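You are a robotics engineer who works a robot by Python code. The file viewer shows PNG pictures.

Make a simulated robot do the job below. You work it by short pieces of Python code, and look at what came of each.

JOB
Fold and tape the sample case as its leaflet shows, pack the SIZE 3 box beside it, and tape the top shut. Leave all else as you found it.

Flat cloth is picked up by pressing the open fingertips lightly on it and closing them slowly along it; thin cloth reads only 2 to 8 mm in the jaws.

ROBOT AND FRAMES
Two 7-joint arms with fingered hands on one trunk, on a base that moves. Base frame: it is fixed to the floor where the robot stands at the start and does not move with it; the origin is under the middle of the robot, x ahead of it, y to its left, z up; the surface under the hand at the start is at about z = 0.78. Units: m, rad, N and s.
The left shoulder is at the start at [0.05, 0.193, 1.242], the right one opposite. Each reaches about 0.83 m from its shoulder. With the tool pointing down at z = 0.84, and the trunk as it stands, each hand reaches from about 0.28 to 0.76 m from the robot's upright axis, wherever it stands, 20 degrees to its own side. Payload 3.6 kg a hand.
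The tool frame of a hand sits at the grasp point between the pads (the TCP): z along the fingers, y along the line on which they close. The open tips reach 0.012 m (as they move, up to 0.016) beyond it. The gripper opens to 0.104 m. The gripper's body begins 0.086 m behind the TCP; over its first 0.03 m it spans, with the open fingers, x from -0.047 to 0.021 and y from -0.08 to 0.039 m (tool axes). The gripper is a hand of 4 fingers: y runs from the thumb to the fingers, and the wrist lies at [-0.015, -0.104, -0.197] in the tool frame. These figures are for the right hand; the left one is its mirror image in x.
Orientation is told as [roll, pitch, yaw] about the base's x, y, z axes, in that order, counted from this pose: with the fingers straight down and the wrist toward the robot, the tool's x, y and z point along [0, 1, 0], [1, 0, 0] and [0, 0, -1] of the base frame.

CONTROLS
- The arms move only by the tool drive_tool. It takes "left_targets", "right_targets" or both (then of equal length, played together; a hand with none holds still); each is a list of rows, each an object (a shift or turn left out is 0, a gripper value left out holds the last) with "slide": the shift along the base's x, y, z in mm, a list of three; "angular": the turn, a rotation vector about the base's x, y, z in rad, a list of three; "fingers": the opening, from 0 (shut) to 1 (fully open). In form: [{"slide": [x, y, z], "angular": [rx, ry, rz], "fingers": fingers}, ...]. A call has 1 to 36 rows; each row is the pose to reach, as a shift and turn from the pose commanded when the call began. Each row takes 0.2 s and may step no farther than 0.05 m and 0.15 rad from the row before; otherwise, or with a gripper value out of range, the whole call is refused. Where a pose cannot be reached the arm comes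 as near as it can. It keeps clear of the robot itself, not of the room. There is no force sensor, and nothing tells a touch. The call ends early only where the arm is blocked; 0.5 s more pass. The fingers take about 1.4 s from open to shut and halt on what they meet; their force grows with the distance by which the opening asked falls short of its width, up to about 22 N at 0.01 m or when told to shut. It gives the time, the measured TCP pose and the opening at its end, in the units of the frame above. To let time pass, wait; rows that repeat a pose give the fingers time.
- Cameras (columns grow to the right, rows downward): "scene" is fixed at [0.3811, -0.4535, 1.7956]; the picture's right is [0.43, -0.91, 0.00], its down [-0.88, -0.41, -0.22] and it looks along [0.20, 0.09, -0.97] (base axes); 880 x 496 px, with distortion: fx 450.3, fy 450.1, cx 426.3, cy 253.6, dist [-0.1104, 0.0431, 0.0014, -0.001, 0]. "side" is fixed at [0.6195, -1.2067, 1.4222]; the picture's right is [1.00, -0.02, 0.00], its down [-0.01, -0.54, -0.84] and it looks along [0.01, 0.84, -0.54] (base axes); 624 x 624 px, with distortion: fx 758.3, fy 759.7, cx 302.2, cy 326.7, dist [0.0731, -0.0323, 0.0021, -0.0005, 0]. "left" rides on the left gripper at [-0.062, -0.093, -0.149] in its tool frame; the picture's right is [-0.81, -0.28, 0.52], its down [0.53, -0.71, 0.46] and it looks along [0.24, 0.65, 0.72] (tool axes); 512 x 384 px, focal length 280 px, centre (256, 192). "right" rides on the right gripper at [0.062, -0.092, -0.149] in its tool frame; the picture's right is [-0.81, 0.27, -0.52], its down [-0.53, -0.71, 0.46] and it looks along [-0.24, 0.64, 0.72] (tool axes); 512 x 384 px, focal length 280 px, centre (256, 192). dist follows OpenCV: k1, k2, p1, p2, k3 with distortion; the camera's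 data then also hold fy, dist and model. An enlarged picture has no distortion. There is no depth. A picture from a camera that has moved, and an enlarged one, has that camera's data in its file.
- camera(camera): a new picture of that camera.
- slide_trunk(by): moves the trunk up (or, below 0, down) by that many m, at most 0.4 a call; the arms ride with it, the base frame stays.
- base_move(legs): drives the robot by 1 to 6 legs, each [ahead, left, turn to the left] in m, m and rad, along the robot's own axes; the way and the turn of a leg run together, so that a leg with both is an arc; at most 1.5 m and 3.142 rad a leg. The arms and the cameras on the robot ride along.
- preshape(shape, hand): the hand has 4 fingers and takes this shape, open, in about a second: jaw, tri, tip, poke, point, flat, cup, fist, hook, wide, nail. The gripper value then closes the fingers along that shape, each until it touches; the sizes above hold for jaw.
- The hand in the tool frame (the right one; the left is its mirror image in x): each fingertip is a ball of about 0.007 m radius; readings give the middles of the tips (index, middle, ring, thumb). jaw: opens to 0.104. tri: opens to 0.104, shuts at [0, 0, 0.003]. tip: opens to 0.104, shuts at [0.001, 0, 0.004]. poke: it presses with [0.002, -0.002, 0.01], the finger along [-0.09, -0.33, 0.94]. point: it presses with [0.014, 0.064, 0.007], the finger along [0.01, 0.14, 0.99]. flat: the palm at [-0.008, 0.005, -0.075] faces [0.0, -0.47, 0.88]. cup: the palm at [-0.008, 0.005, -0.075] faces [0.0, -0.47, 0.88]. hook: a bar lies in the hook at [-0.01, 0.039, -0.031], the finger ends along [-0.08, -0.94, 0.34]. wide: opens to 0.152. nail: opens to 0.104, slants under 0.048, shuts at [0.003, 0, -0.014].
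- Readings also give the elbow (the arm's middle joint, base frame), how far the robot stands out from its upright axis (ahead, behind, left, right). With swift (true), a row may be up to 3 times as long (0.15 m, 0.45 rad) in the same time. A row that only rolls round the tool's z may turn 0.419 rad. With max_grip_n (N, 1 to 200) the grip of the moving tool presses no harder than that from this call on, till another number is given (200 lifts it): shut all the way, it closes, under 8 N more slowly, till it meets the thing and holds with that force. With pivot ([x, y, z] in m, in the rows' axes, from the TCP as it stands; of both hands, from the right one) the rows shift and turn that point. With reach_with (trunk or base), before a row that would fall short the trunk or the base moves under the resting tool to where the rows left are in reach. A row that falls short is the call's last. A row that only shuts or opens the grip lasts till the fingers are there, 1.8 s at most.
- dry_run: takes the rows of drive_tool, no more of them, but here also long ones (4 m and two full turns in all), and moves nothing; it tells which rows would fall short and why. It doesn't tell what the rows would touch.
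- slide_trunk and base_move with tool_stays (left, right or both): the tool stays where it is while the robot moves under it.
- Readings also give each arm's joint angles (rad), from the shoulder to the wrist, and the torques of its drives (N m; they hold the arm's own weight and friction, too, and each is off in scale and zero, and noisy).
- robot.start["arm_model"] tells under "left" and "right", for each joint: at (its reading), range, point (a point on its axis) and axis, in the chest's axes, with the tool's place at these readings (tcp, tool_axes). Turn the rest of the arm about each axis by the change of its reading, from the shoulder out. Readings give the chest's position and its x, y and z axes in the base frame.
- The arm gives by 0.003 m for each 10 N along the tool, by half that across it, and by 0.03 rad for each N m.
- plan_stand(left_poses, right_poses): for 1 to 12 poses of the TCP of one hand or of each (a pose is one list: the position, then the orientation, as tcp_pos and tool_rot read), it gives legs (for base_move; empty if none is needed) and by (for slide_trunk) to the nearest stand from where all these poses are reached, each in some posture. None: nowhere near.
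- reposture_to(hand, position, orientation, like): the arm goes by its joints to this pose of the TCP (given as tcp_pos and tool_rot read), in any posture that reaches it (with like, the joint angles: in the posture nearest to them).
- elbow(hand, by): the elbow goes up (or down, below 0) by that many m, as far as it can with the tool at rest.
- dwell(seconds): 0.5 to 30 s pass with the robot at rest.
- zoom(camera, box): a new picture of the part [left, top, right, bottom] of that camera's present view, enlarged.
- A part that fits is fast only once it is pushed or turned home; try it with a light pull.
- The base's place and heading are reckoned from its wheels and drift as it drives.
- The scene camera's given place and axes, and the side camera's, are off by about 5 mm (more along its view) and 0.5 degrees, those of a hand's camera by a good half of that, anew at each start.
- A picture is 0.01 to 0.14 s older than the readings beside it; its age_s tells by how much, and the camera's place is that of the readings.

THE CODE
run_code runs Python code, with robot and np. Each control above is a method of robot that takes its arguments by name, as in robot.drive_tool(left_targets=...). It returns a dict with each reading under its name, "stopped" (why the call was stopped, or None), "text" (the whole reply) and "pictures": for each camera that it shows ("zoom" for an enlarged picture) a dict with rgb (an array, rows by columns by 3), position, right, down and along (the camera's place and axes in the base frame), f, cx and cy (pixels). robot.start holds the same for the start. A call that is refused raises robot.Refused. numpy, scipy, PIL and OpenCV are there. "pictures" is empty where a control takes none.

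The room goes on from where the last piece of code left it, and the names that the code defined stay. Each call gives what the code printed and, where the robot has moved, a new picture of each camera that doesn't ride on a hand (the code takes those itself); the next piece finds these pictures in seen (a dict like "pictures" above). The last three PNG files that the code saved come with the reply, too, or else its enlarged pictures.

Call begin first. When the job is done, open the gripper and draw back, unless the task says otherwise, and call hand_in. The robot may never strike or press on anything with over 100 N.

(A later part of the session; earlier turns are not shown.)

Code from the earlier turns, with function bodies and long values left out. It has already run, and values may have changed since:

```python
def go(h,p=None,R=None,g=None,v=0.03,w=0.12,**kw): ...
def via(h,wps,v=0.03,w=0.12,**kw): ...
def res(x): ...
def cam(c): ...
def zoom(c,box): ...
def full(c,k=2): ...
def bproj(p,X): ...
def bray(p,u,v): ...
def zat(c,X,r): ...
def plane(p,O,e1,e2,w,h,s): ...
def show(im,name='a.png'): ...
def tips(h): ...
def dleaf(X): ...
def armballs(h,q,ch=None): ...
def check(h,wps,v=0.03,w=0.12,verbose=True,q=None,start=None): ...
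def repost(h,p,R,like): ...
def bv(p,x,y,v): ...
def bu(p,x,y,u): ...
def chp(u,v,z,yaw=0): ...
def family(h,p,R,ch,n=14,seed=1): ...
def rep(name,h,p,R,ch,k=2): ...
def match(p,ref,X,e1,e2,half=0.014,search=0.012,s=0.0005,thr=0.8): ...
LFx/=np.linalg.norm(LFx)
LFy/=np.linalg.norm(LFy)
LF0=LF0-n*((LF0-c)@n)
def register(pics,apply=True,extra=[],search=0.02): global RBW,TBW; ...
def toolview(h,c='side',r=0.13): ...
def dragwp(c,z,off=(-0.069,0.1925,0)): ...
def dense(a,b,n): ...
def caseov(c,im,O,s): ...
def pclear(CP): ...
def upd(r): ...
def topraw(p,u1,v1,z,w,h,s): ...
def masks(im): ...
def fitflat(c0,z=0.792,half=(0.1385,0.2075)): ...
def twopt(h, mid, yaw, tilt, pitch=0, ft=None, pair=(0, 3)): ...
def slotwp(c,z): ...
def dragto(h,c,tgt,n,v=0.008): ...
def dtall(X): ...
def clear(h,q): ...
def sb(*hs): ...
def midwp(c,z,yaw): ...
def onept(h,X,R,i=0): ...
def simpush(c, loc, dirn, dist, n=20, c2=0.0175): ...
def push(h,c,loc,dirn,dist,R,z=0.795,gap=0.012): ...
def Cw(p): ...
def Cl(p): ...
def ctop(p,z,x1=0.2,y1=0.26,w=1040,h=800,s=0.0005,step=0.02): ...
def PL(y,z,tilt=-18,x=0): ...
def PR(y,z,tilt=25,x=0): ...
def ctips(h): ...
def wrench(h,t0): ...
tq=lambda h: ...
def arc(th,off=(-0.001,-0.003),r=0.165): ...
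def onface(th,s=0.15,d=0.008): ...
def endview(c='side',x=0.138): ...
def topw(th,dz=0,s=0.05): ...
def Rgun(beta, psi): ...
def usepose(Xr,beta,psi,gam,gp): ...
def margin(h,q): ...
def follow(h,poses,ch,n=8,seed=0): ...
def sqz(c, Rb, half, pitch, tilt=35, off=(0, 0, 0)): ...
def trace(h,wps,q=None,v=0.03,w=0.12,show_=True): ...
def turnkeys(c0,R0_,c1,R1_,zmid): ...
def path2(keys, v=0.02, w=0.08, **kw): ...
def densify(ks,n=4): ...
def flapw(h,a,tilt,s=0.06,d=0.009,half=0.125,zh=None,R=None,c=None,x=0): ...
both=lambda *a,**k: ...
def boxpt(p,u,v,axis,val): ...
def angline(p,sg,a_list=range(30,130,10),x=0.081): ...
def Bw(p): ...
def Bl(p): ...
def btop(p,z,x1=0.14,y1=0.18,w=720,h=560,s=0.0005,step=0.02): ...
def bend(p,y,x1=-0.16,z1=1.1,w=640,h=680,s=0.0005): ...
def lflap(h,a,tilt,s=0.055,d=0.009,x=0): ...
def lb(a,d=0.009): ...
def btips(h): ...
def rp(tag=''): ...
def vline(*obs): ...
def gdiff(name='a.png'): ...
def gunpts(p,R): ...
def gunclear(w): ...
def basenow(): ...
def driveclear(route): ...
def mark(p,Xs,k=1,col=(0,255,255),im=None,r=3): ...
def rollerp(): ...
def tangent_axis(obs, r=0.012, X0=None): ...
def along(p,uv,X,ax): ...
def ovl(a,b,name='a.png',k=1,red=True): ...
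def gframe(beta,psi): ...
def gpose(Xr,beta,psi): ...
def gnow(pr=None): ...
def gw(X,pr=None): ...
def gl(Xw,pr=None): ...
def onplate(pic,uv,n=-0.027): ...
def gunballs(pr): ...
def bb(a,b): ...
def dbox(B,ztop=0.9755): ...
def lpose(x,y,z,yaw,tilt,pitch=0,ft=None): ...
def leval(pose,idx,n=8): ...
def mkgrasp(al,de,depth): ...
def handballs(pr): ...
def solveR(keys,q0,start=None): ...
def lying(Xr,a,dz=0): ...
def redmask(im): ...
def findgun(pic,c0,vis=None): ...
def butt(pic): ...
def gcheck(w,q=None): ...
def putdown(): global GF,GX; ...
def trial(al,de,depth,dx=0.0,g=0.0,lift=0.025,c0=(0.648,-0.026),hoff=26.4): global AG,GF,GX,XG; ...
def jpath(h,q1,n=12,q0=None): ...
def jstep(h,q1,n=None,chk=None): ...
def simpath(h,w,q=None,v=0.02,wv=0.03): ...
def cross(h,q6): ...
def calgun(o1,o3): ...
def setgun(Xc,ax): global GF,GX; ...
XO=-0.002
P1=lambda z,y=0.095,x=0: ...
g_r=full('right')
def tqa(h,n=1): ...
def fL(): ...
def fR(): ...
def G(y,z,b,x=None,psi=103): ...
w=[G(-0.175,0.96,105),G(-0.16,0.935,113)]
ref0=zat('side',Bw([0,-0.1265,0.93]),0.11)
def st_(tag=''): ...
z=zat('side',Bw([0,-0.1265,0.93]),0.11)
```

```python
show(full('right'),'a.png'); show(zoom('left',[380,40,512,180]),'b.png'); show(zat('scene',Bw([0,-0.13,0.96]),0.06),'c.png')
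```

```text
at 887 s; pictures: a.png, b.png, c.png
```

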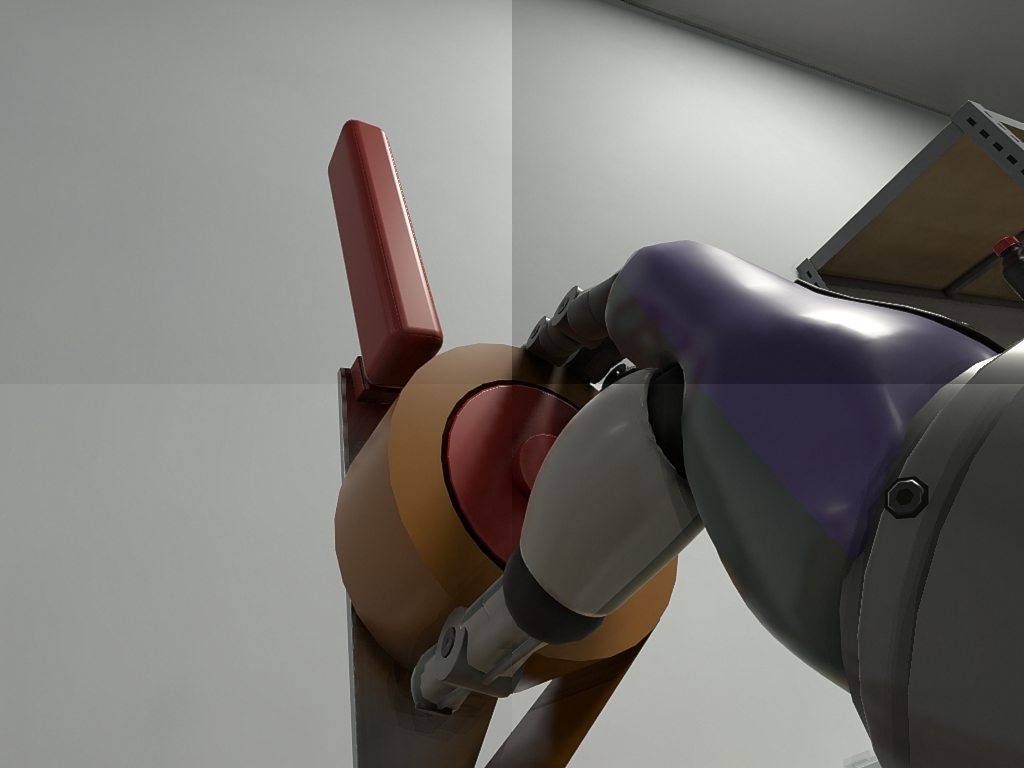

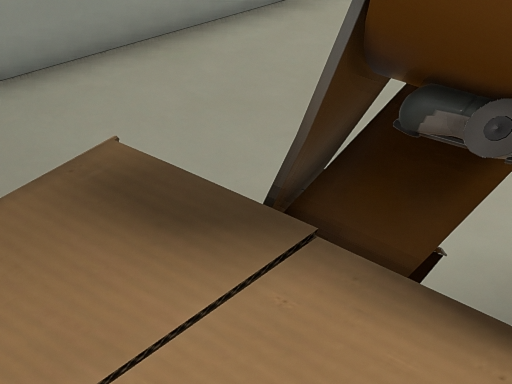

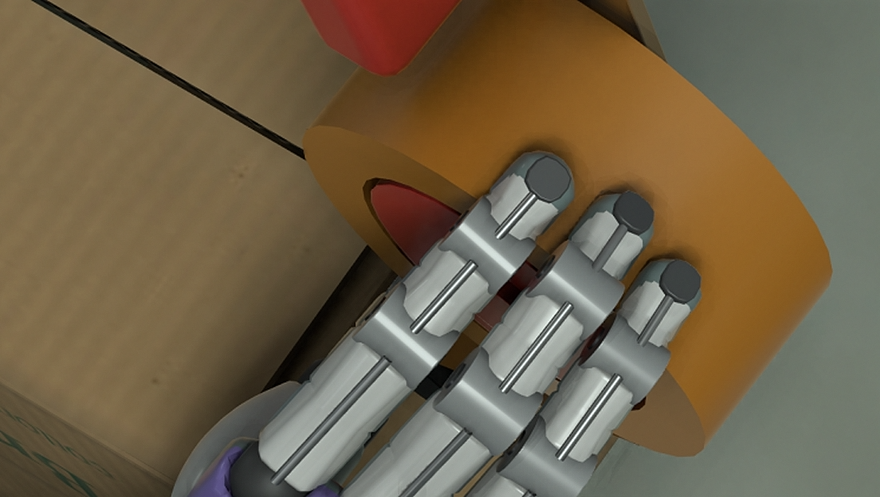

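```python
go('right',*G(-0.136,0.945,121),v=0.003,w=0.04); st_(); upd(robot.dwell(seconds=1)); st_()
show(zat('side',Bw([0,-0.135,0.94]),0.05),'a.png')
go('right',*G(-0.136,0.958,121),v=0.003); st_()
show(zat('side',Bw([0,-0.135,0.94]),0.05),'b.png')
```

```text
(array([-0.0016, -0.1395,  0.9446]), 'beta', np.float64(120.5)) R [ 0.1 -3.9  0.1] L [-1.4  2.5  8.5] (177, 61)
 (array([-0.0015, -0.1393,  0.9447]), 'beta', np.float64(120.6)) R [ 0.2 -4.   0.1] L [-1.2  1.5  8. ] (177, 61)
 (array([-0.0016, -0.14  ,  0.9585]), 'beta', np.float64(120.6)) R [ 1.1 -3.6  0.1] L [-0.5  0.9  7.4] (176, 61)
at 891 s; pictures: scene, side, a.png, b.png
```

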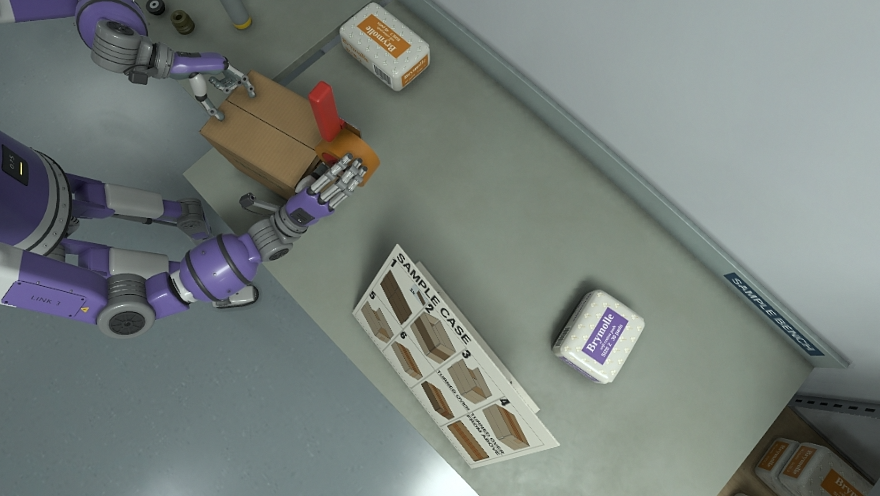

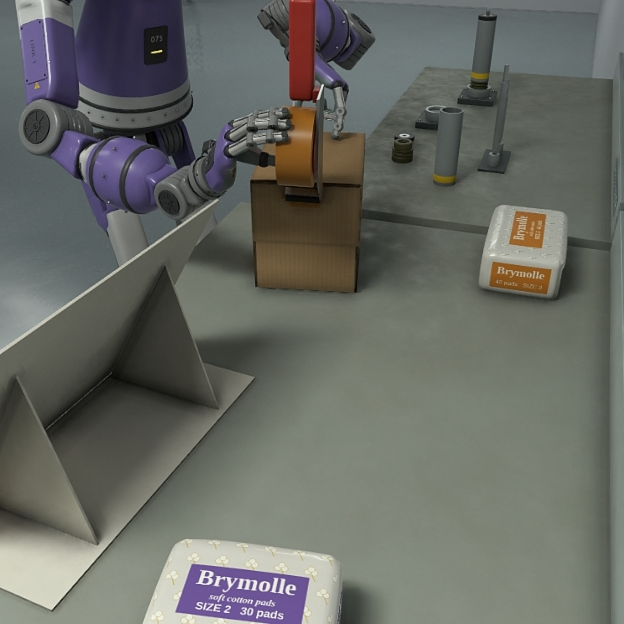

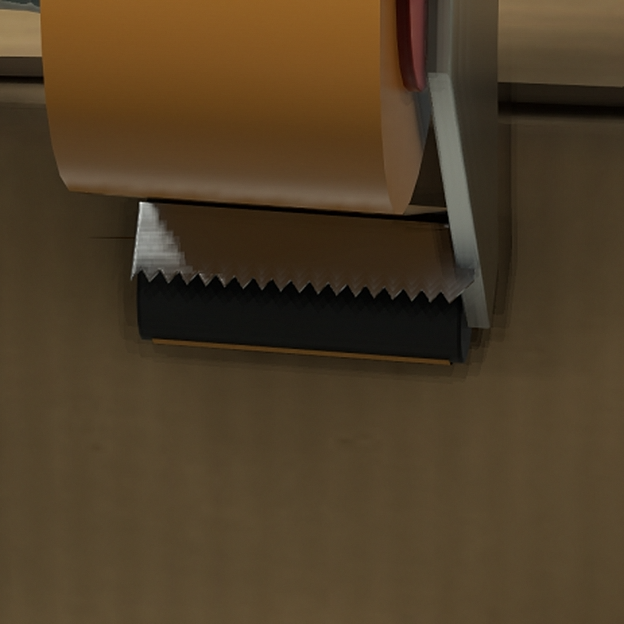

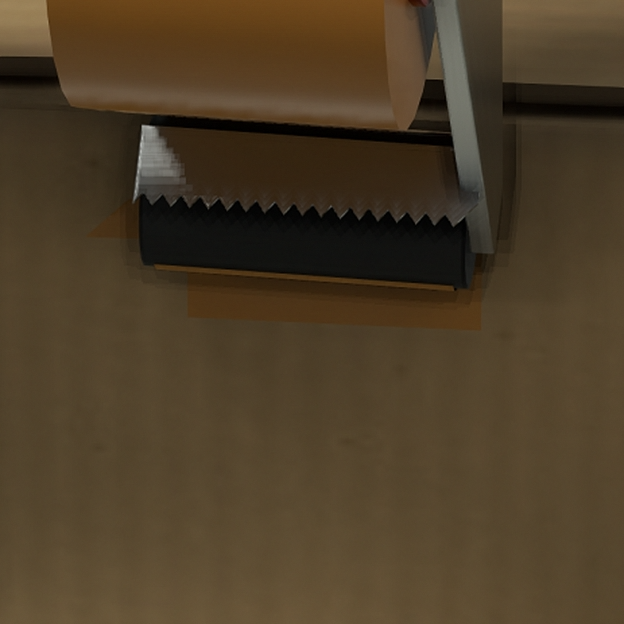

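```python
z=zat('side',Bw([0,-0.1265,0.945]),0.04); im=np.clip(z['rgb'].astype(float)*2.2,0,255).astype(np.uint8); show(im,'a.png')
show(bend(full('side'),-0.1265),'b.png'); pl=full('left'); show(btop(pl,0.9755),'c.png')
```

```text
at 891 s; pictures: a.png, b.png, c.png
```

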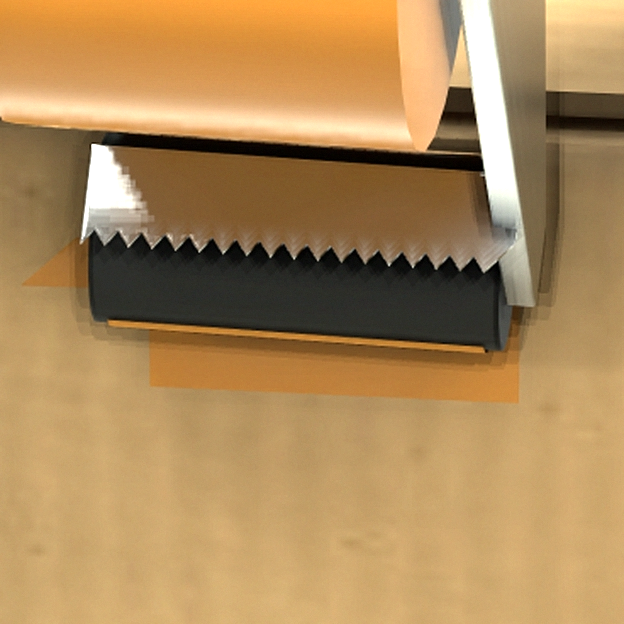

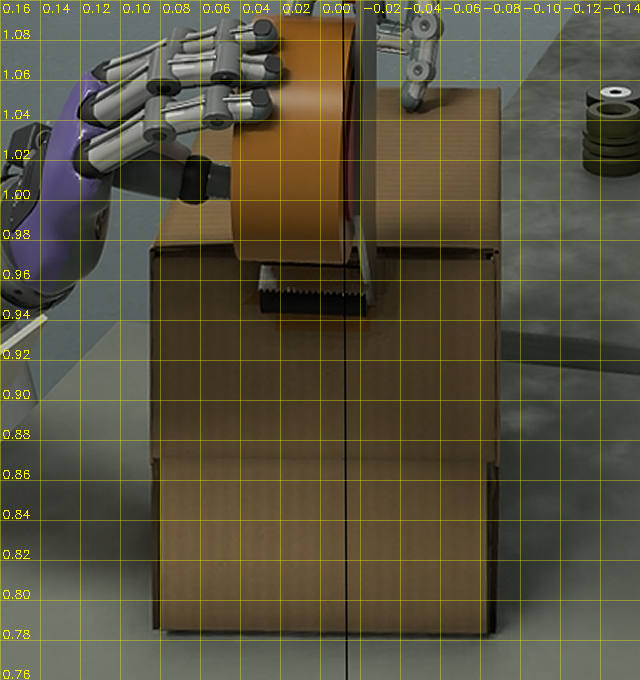

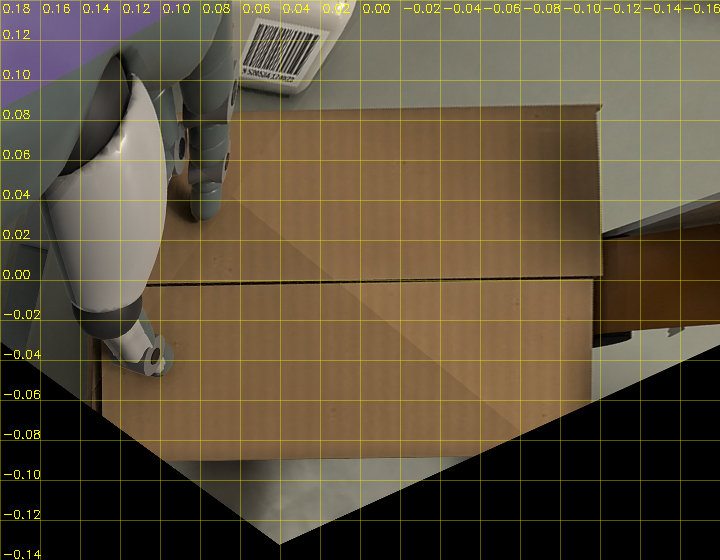

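```python
def lookS(X,r=0.05,name='a.png',gain=1.8):
    z=zat('side',Bw(X),r); show(np.clip(z['rgb'].astype(float)*gain,0,255).astype(np.uint8),name)
go('right',*G(-0.136,0.968,121),v=0.003); st_(); lookS([0,-0.1265,0.955])
```

```text
(array([-0.0022, -0.1378,  0.9686]), 'beta', np.float64(120.6)) R [ 1.1 -4.   0.7] L [-0.9  1.1  8.5] (176, 61)
at 892 s; pictures: scene, side, a.png
```

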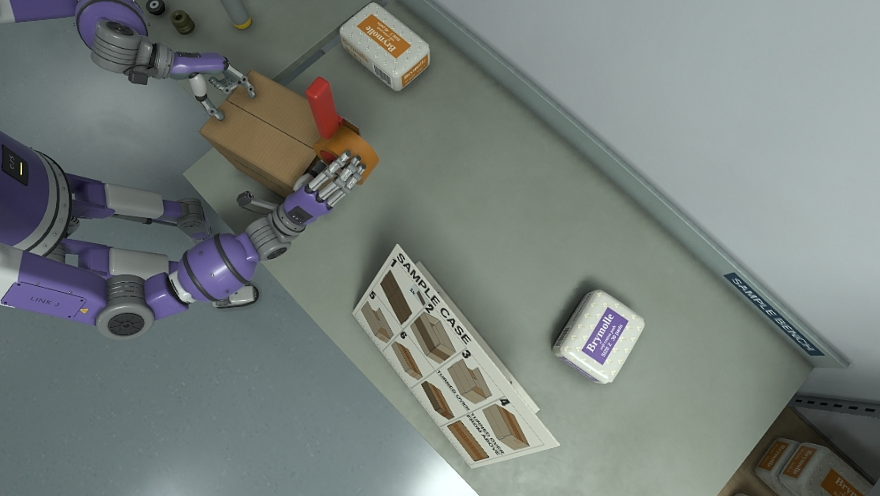

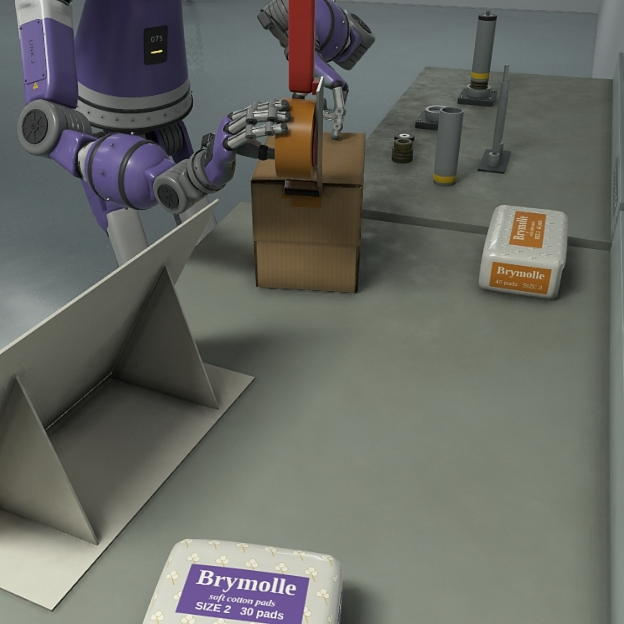

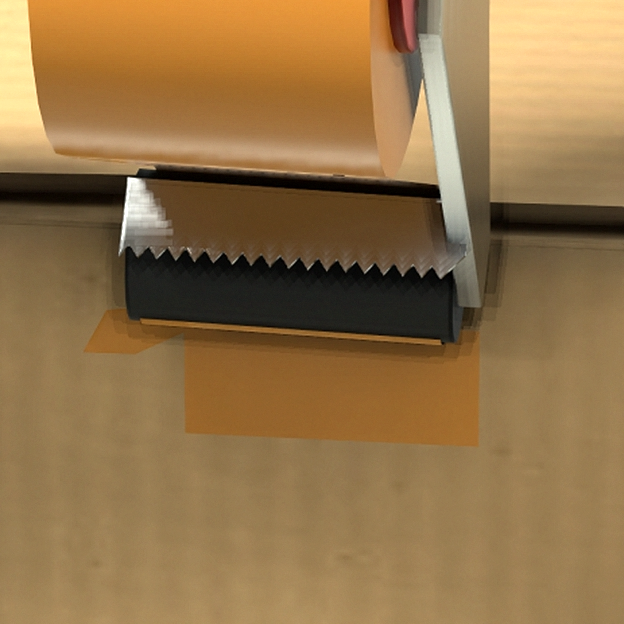

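```python
for y,z,b in ((-0.134,0.979,117),(-0.128,0.986,112),(-0.119,0.988,106),(-0.108,0.988,100)):
    go('right',*G(y,z,b),v=0.003,w=0.04); st_((y,z))
lookS([0,-0.12,0.965],0.055); show(zoom('left',[330,40,512,200]),'b.png')
```

```text
(-0.134, 0.979) (array([-0.0013, -0.1349,  0.981 ]), 'beta', np.float64(117.2)) R [ 0.7 -1.7  0.5] L [-0.4 -0.2  6.9] (180, 59)
(-0.128, 0.986) (array([-0.0006, -0.1303,  0.9859]), 'beta', np.float64(112.0)) R [ 1.8 -1.7  0.8] L [ 0.3 -0.8  6.1] (178, 60)
(-0.119, 0.988) (array([-0.0027, -0.1204,  0.9895]), 'beta', np.float64(106.4)) R [ 1.  -0.8  0.7] L [-0.4  0.1  7.2] (182, 59)
(-0.108, 0.988) (array([-0.0015, -0.1094,  0.9899]), 'beta', np.float64(99.8)) R [ 1.1 -0.4  0.7] L [-0.5  0.6  7.1] (182, 59)
at 900 s; pictures: scene, side, a.png, b.png
```

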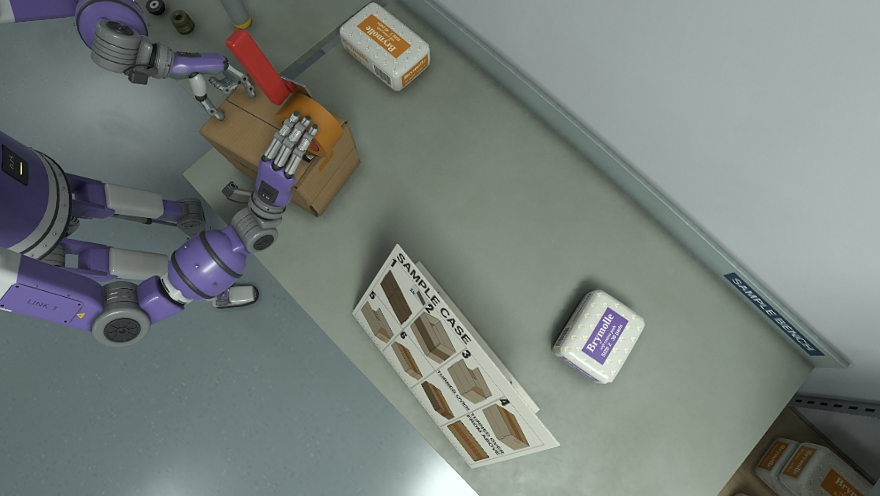

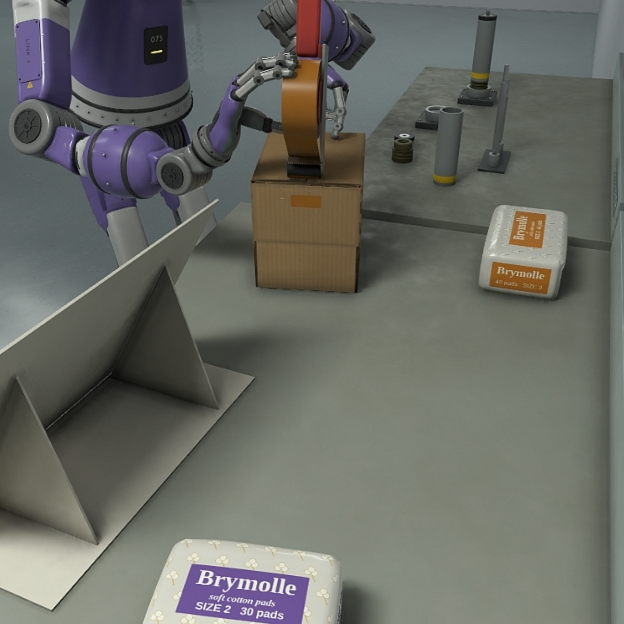

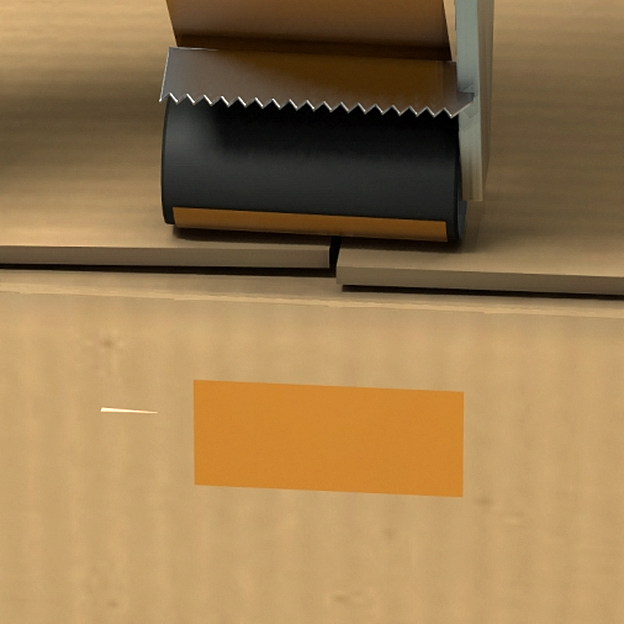

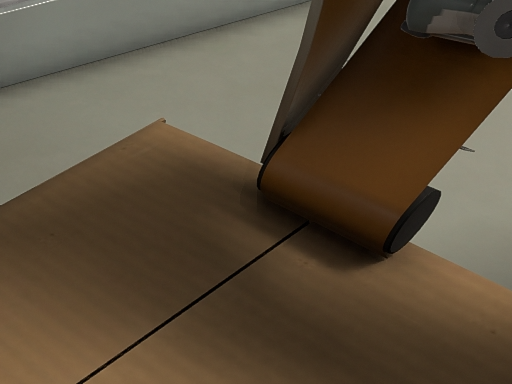

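```python
for z in (0.978,0.9765,0.975):
    go('left',*P1(z),v=0.002); print(z,btips('left')[[0,3]].ravel(),fL())
    if fL()[2]>13: break
zl_=zat('scene',LF0+0.2125*LFx+0.15*LFy,0.2); show(plane(zl_,LF0,LFx,LFy,1062,750,0.0004),'a.png')
lookS([0,-0.12,0.965],0.09,'b.png')
```

```text
0.978 [ 0.0331  0.082   0.9819 -0.0393  0.1065  0.9837] [-1.1  2.2  9.7]
0.9765 [ 0.0333  0.0809  0.9817 -0.0387  0.1036  0.9833] [-0.6  3.3 14.8]
at 901 s; pictures: scene, side, a.png, b.png
```

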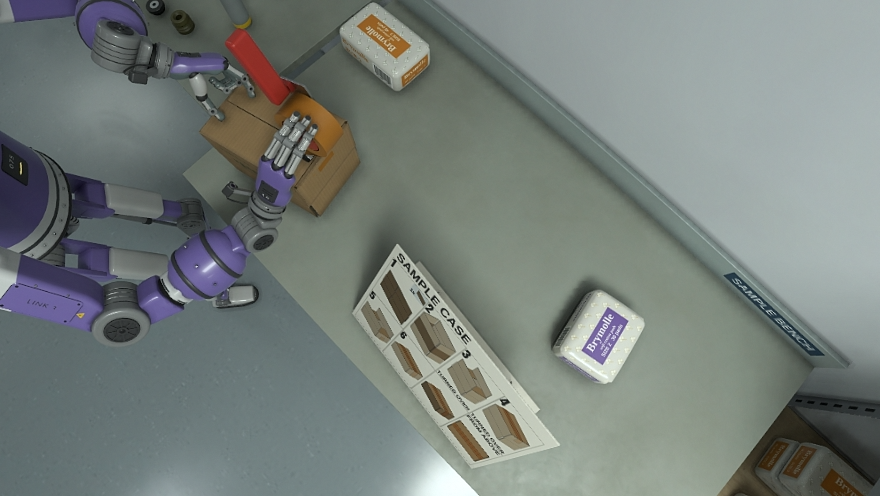

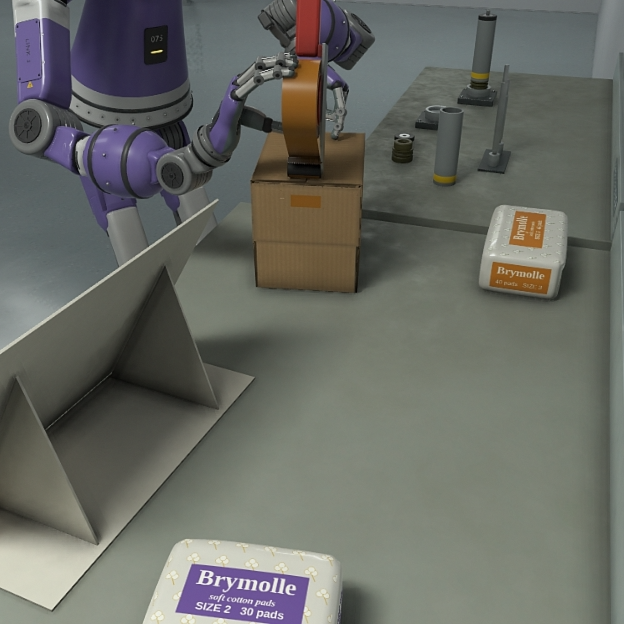

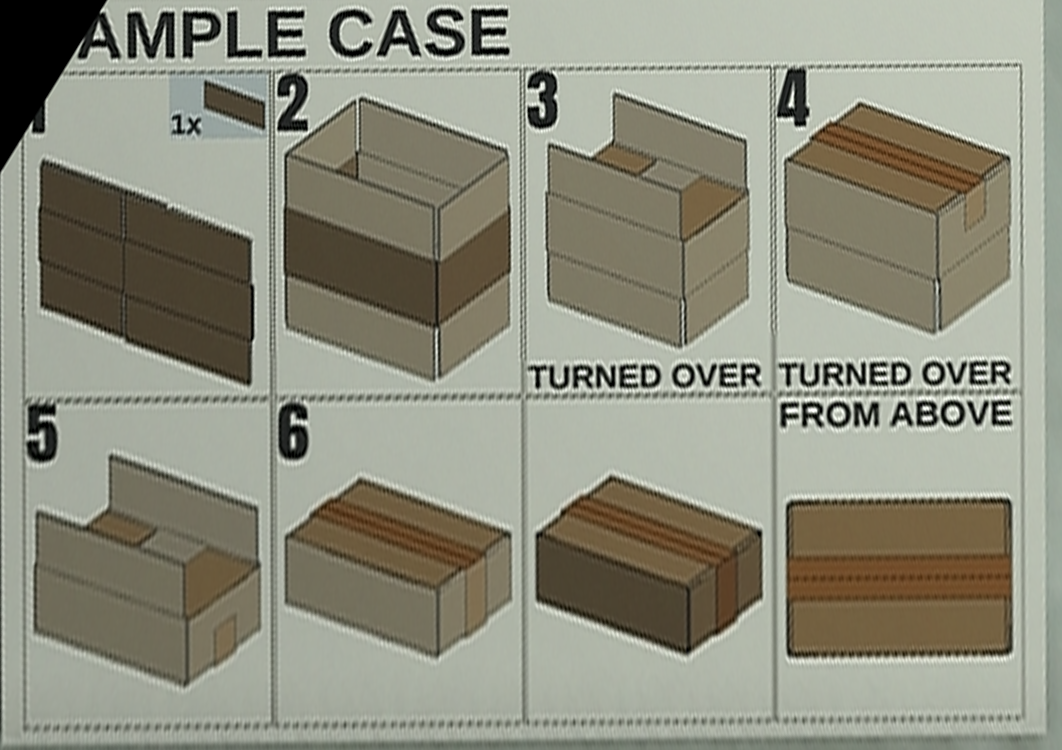

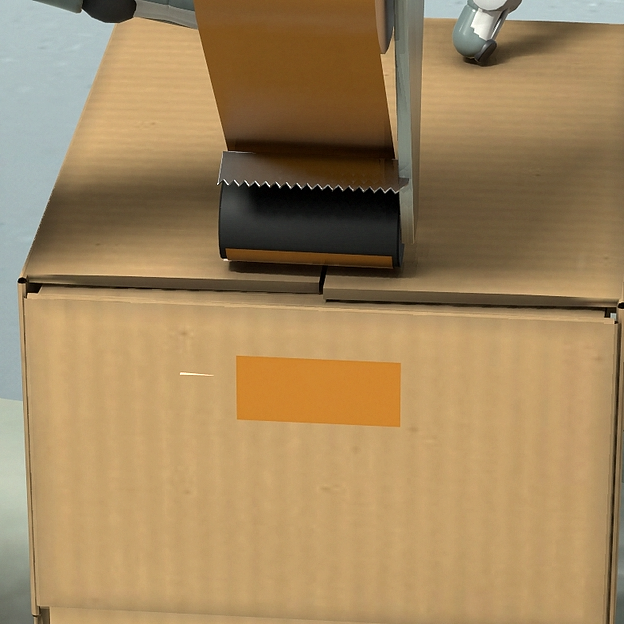

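```python
w=[G(-0.122,0.994,108),G(-0.143,0.988,116),G(-0.149,0.965,121),G(-0.149,0.923,121)]; gcheck(w)
via('right',w,v=0.006,w=0.05); upd(robot.dwell(seconds=0.5)); tR=tq('right'); st_(); lookS([0,-0.1265,0.94],0.06,'a.png')
for y in (-0.142,-0.139,-0.136,-0.134,-0.132,-0.130):
    go('right',*G(y,0.923,121),v=0.002); st_(y)
    if fR()[1]<-5.8: break
yw=y; lookS([0,-0.1265,0.94],0.06,'b.png')
```

```text
[ 0.71  0.39 -0.48  1.44  0.51  0.62  0.58] 0.0 gun:leaf,box,bench arm:leaf,box left [ 0.176 -0.012  0.197  0.168  0.02   0.143]
[ 0.74  0.38 -0.46  1.36  0.57  0.59  0.66] 0.0 gun:leaf,box,bench arm:leaf,box left [ 0.14  -0.011  0.196  0.13   0.022  0.163]
[ 0.75  0.37 -0.48  1.26  0.59  0.63  0.72] 0.0 gun:leaf,box,bench arm:leaf,box left [0.121 0.006 0.172 0.11  0.026 0.183]
[ 0.78  0.34 -0.53  1.08  0.56  0.78  0.78] 0.0 gun:leaf,box,bench arm:leaf,box left [0.121 0.01  0.131 0.102 0.029 0.189]
 (array([-0.0024, -0.1511,  0.9247]), 'beta', np.float64(121.0)) R [0. 0. 0.] L [-0.7  0.7 13.1] (177, 61)
-0.142 (array([-0.0028, -0.1443,  0.9244]), 'beta', np.float64(121.0)) R [-0.4 -0.4  0. ] L [-0.8  0.9 12.3] (177, 61)
-0.139 (array([-0.0022, -0.1413,  0.9238]), 'beta', np.float64(121.0)) R [-0.4 -0.1 -0.1] L [-0.9  1.  12.9] (177, 61)
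-0.136 (array([-0.0028, -0.1378,  0.9248]), 'beta', np.float64(120.9)) R [-0.2 -1.2  0. ] L [-0.9  2.1 13.2] (175, 63)
-0.134 (array([-0.0021, -0.1369,  0.9243]), 'beta', np.float64(120.7)) R [ 0.3 -3.1 -0.2] L [-0.4  1.5 12.8] (173, 63)
-0.132 (array([-0.003 , -0.136 ,  0.9243]), 'beta', np.float64(120.4)) R [ 0.4 -4.8  0.6] L [-0.5  1.8 13.5] (173, 64)
-0.13 (array([-0.0031, -0.134 ,  0.9257]), 'beta', np.float64(120.0)) R [ 0.9 -6.8  0.8] L [-0.7  3.5 14.6] (172, 64)
at 912 s; pictures: scene, side, a.png, b.png
```

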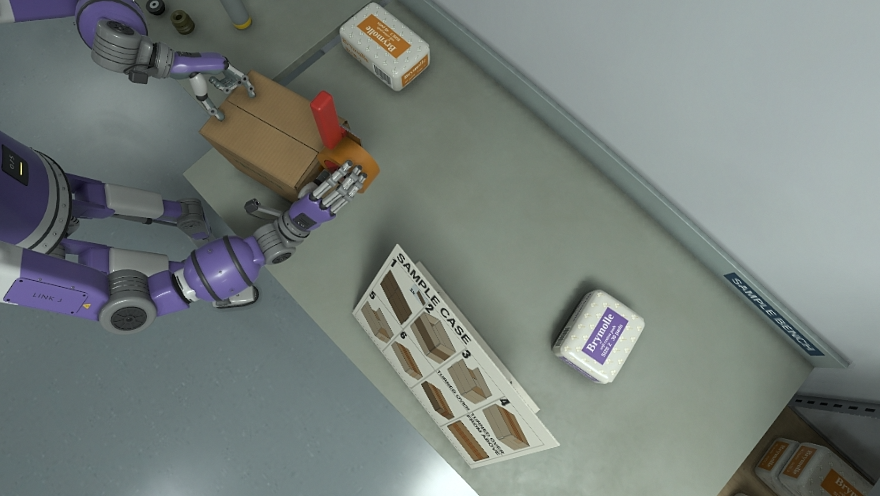

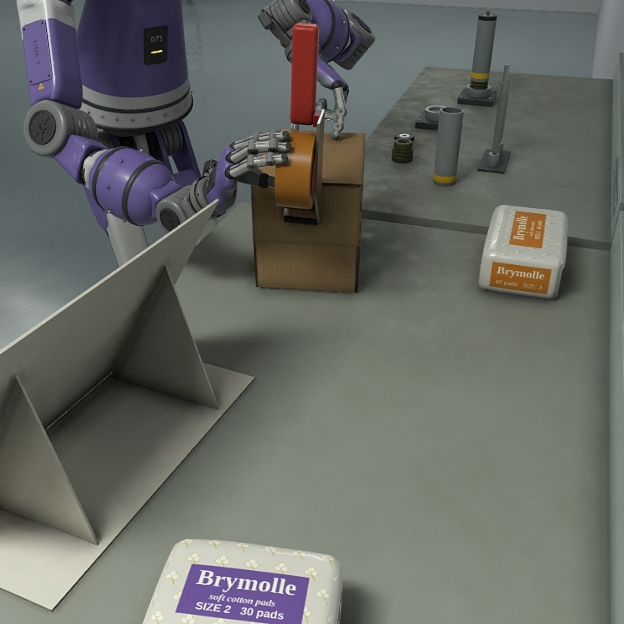

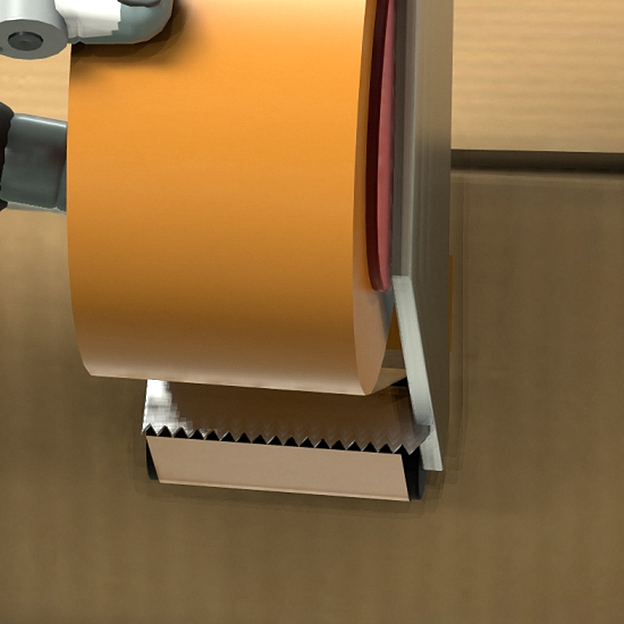

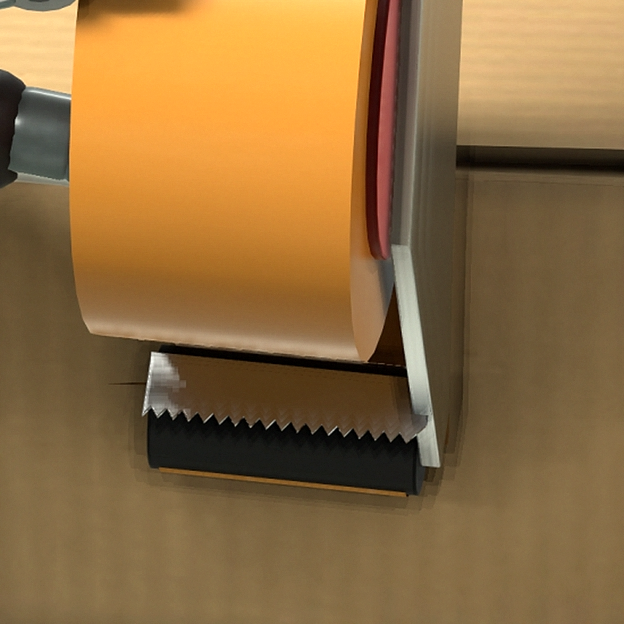

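```python
for z in (0.935,0.947,0.958,0.967):
    go('right',*G(yw,z,121),v=0.003); st_(z)
lookS([0,-0.1265,0.94],0.06,'a.png')
```

```text
0.935 (array([-0.0022, -0.1351,  0.9354]), 'beta', np.float64(119.7)) R [ 0.8 -5.9 -0.2] L [-0.4  3.5 13.1] (174, 65)
0.947 (array([-0.0035, -0.1368,  0.9472]), 'beta', np.float64(119.8)) R [ 0.9 -6.3 -0.5] L [-1.2  4.4 15.1] (174, 65)
0.958 (array([-0.0034, -0.1354,  0.9585]), 'beta', np.float64(119.8)) R [ 0.7 -5.7 -0.3] L [-1.3  4.8 14.3] (174, 65)
0.967 (array([-0.0033, -0.1353,  0.9674]), 'beta', np.float64(119.7)) R [ 0.9 -6.4 -0.2] L [-1.1  6.1 15.2] (174, 65)
at 917 s; pictures: scene, side, a.png
```

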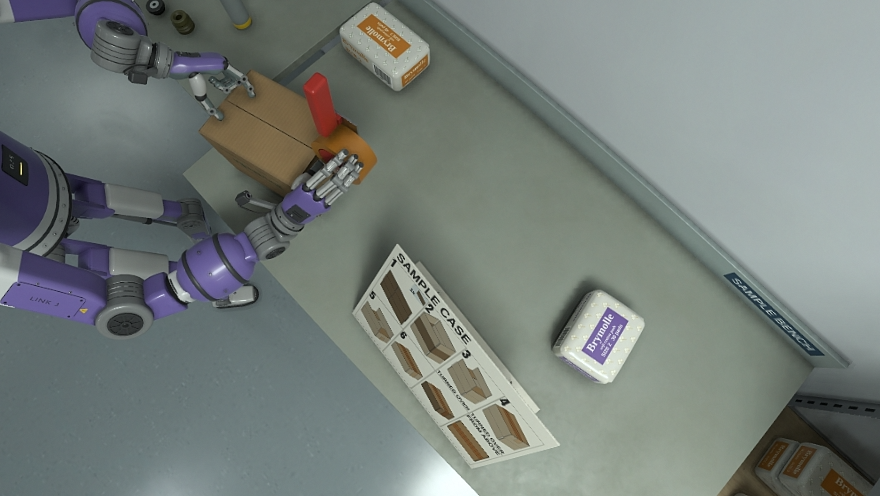

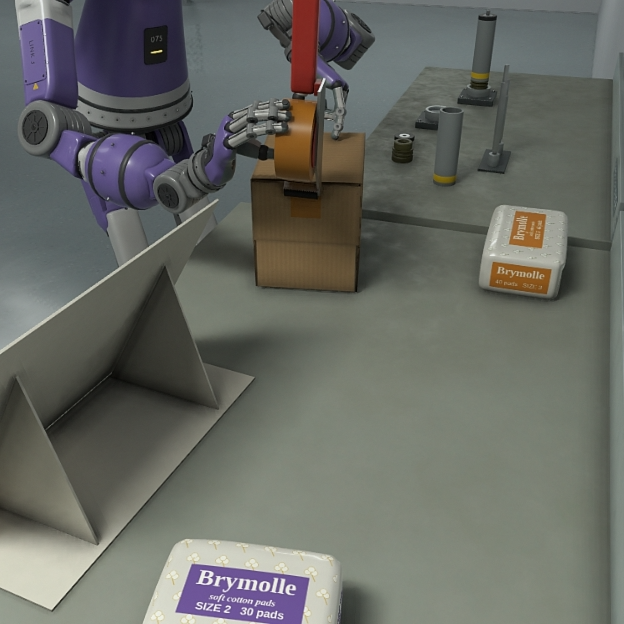

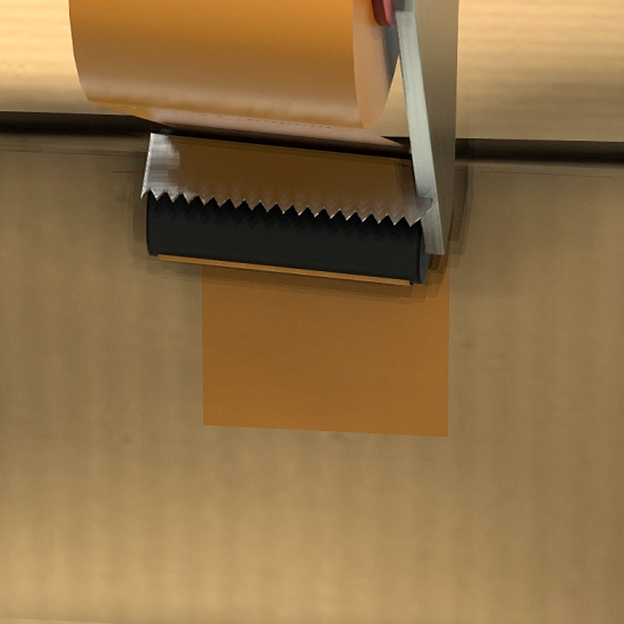

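```python
for y,z,b in ((-0.130,0.974,120),(-0.127,0.981,117),(-0.121,0.985,112),(-0.114,0.986,104),(-0.112,0.986,95)):
    go('right',*G(y,z,b),v=0.003,w=0.04); st_((y,z))
z1=zat('side',gw([0.005,0,0]),0.05); show(np.clip(z1['rgb']*1.8,0,255).astype(np.uint8),'a.png'); z3=zat('left',gw([0.005,0,0]),0.045); show(np.clip(z3['rgb']*1.6,0,255).astype(np.uint8),'b.png'); ovl(g_r,full('right'),'c.png')
```

```text
(-0.13, 0.974) (array([-0.0028, -0.1349,  0.9774]), 'beta', np.float64(119.4)) R [ 0.1 -4.6  2. ] L [-0.7  4.7 12.8] (180, 65)
(-0.127, 0.981) (array([-0.0033, -0.1276,  0.9828]), 'beta', np.float64(117.2)) R [-1.4 -0.7  2.1] L [-1.1  4.5 12.9] (180, 64)
(-0.121, 0.985) (array([-0.0021, -0.1215,  0.9853]), 'beta', np.float64(112.1)) R [-0.1 -0.5  1.3] L [-0.9  4.7 12.9] (178, 67)
(-0.114, 0.986) (array([-0.0025, -0.1151,  0.9866]), 'beta', np.float64(104.2)) R [-0.6  1.1  1. ] L [-0.9  4.  13.4] (180, 65)
(-0.112, 0.986) (array([-0.0029, -0.113 ,  0.9884]), 'beta', np.float64(95.1)) R [-0.8  1.6  4.4] L [-1.6  3.7 12.7] (182, 63)
at 925 s; pictures: scene, side, a.png, b.png, c.png
```

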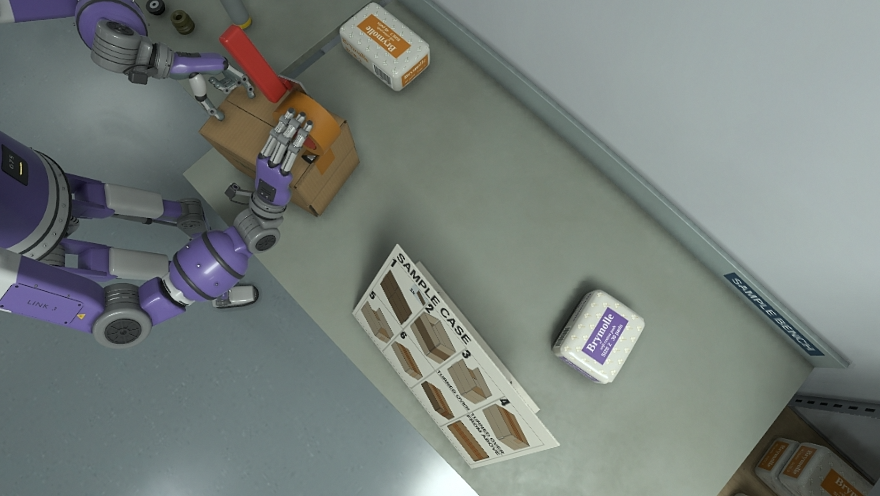

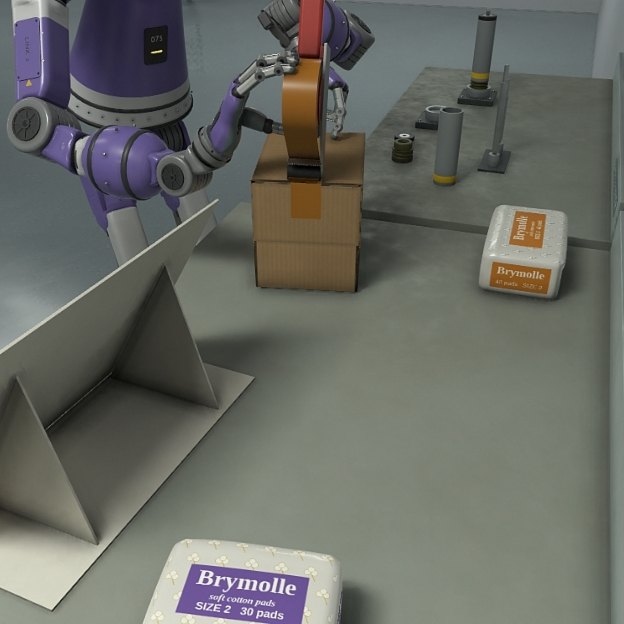

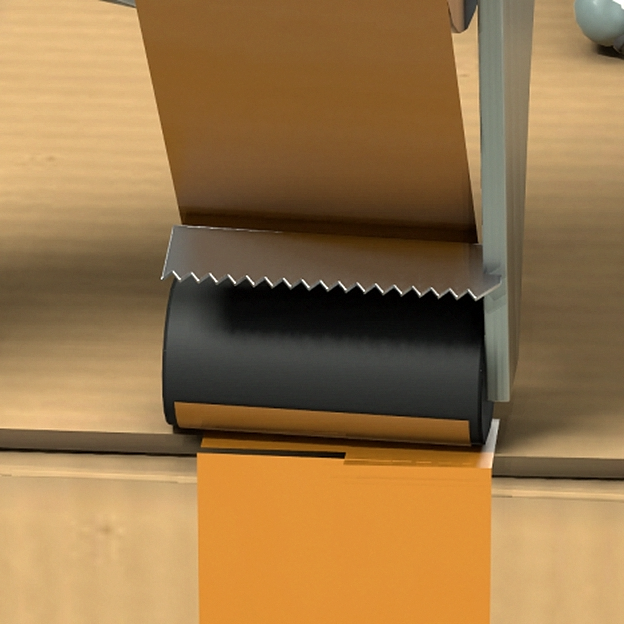

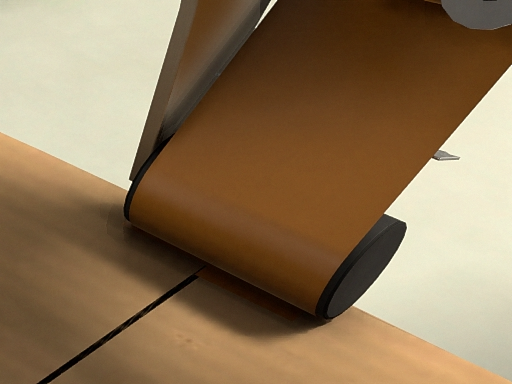

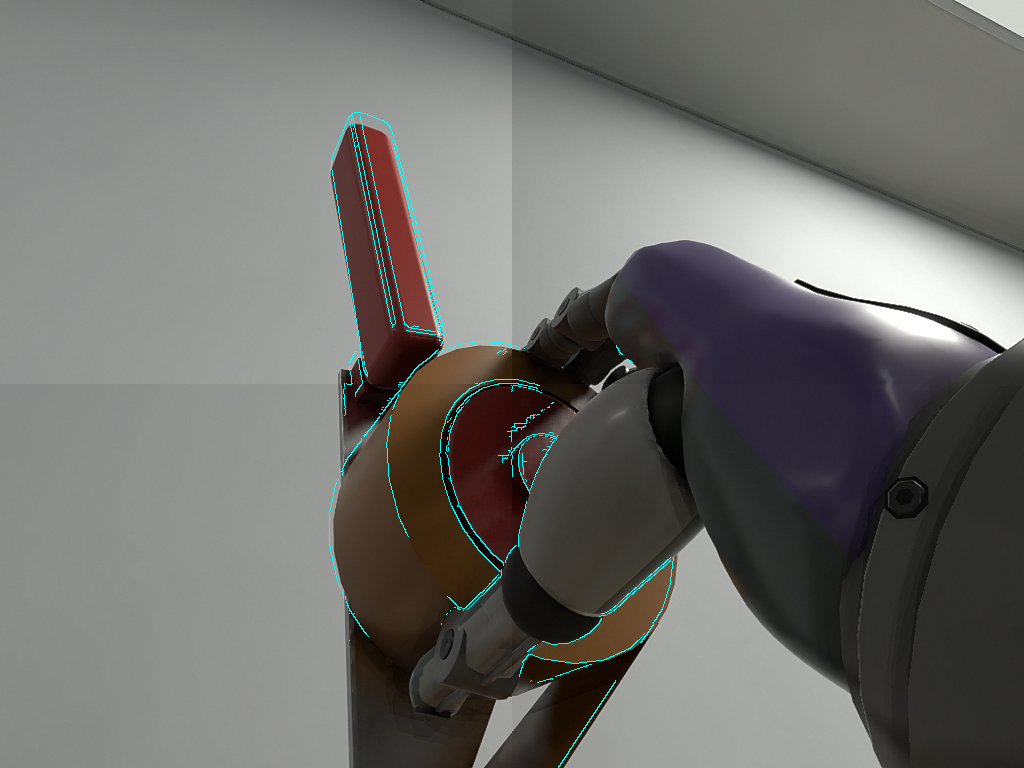

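```python
go('right',*G(-0.112,0.992,95),v=0.003); XO=0.001; go('right',*G(-0.114,0.992,92),v=0.003); tR=tq('right')
for z in (0.988,0.986,0.9845,0.983,0.9815):
    go('right',*G(-0.114,z,92),v=0.002); st_(z)
    if fR()[2]>7.5: break
zt=z
gcheck([G(-0.06,zt,88),G(-0.03,zt,86),G(0.0,zt,85)])
for y,b in ((-0.09,90),(-0.06,88)):
    go('right',*G(y,zt,b),v=0.004,w=0.03); st_(y)
lookS([0,-0.09,0.975],0.07,'a.png'); show(cam('left'),'b.png')
```

```text
0.988 (array([ 0.0003, -0.115 ,  0.9886]), 'beta', np.float64(92.1)) R [ 0.1 -0.8  0.4] L [-0.6  2.3 12.9] (182, 65)
0.986 (array([ 0.0018, -0.1156,  0.9873]), 'beta', np.float64(92.0)) R [ 0.3 -0.8  1.4] L [-0.7  4.1 13.7] (182, 64)
0.9845 (array([ 0.0022, -0.1155,  0.9868]), 'beta', np.float64(92.1)) R [-0.1 -0.4  6.5] L [-0.4  3.  13.6] (183, 63)
0.983 (array([ 0.0016, -0.1155,  0.987 ]), 'beta', np.float64(92.1)) R [-0.1 -0.1  8.6] L [-0.1  1.8 12.8] (183, 62)
[ 0.64  0.39 -0.59  1.56  0.33  0.73  0.35] 0.0 gun:leaf,box,bench arm:leaf,box left [ 0.225 -0.012  0.19   0.2    0.015  0.096]
[ 0.59  0.36 -0.61  1.64  0.3   0.7   0.28] 0.0 gun:leaf,box,bench arm:leaf,box left [ 0.277 -0.012  0.19   0.246  0.015  0.074]
[ 0.54  0.33 -0.62  1.7   0.27  0.67  0.22] 0.0 gun:leaf,box,bench arm:leaf,box left [ 0.309 -0.012  0.19   0.275  0.015  0.047]
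-0.09 (array([ 0.0014, -0.0931,  0.9873]), 'beta', np.float64(89.9)) R [ 1.2 -1.8  8.7] L [-0.1  1.  11.9] (182, 61)
-0.06 (array([ 0.0009, -0.062 ,  0.9864]), 'beta', np.float64(87.8)) R [ 1.3 -2.5 10.7] L [-0.6  2.3 12.2] (182, 64)
at 933 s; pictures: scene, side, a.png, b.png
```

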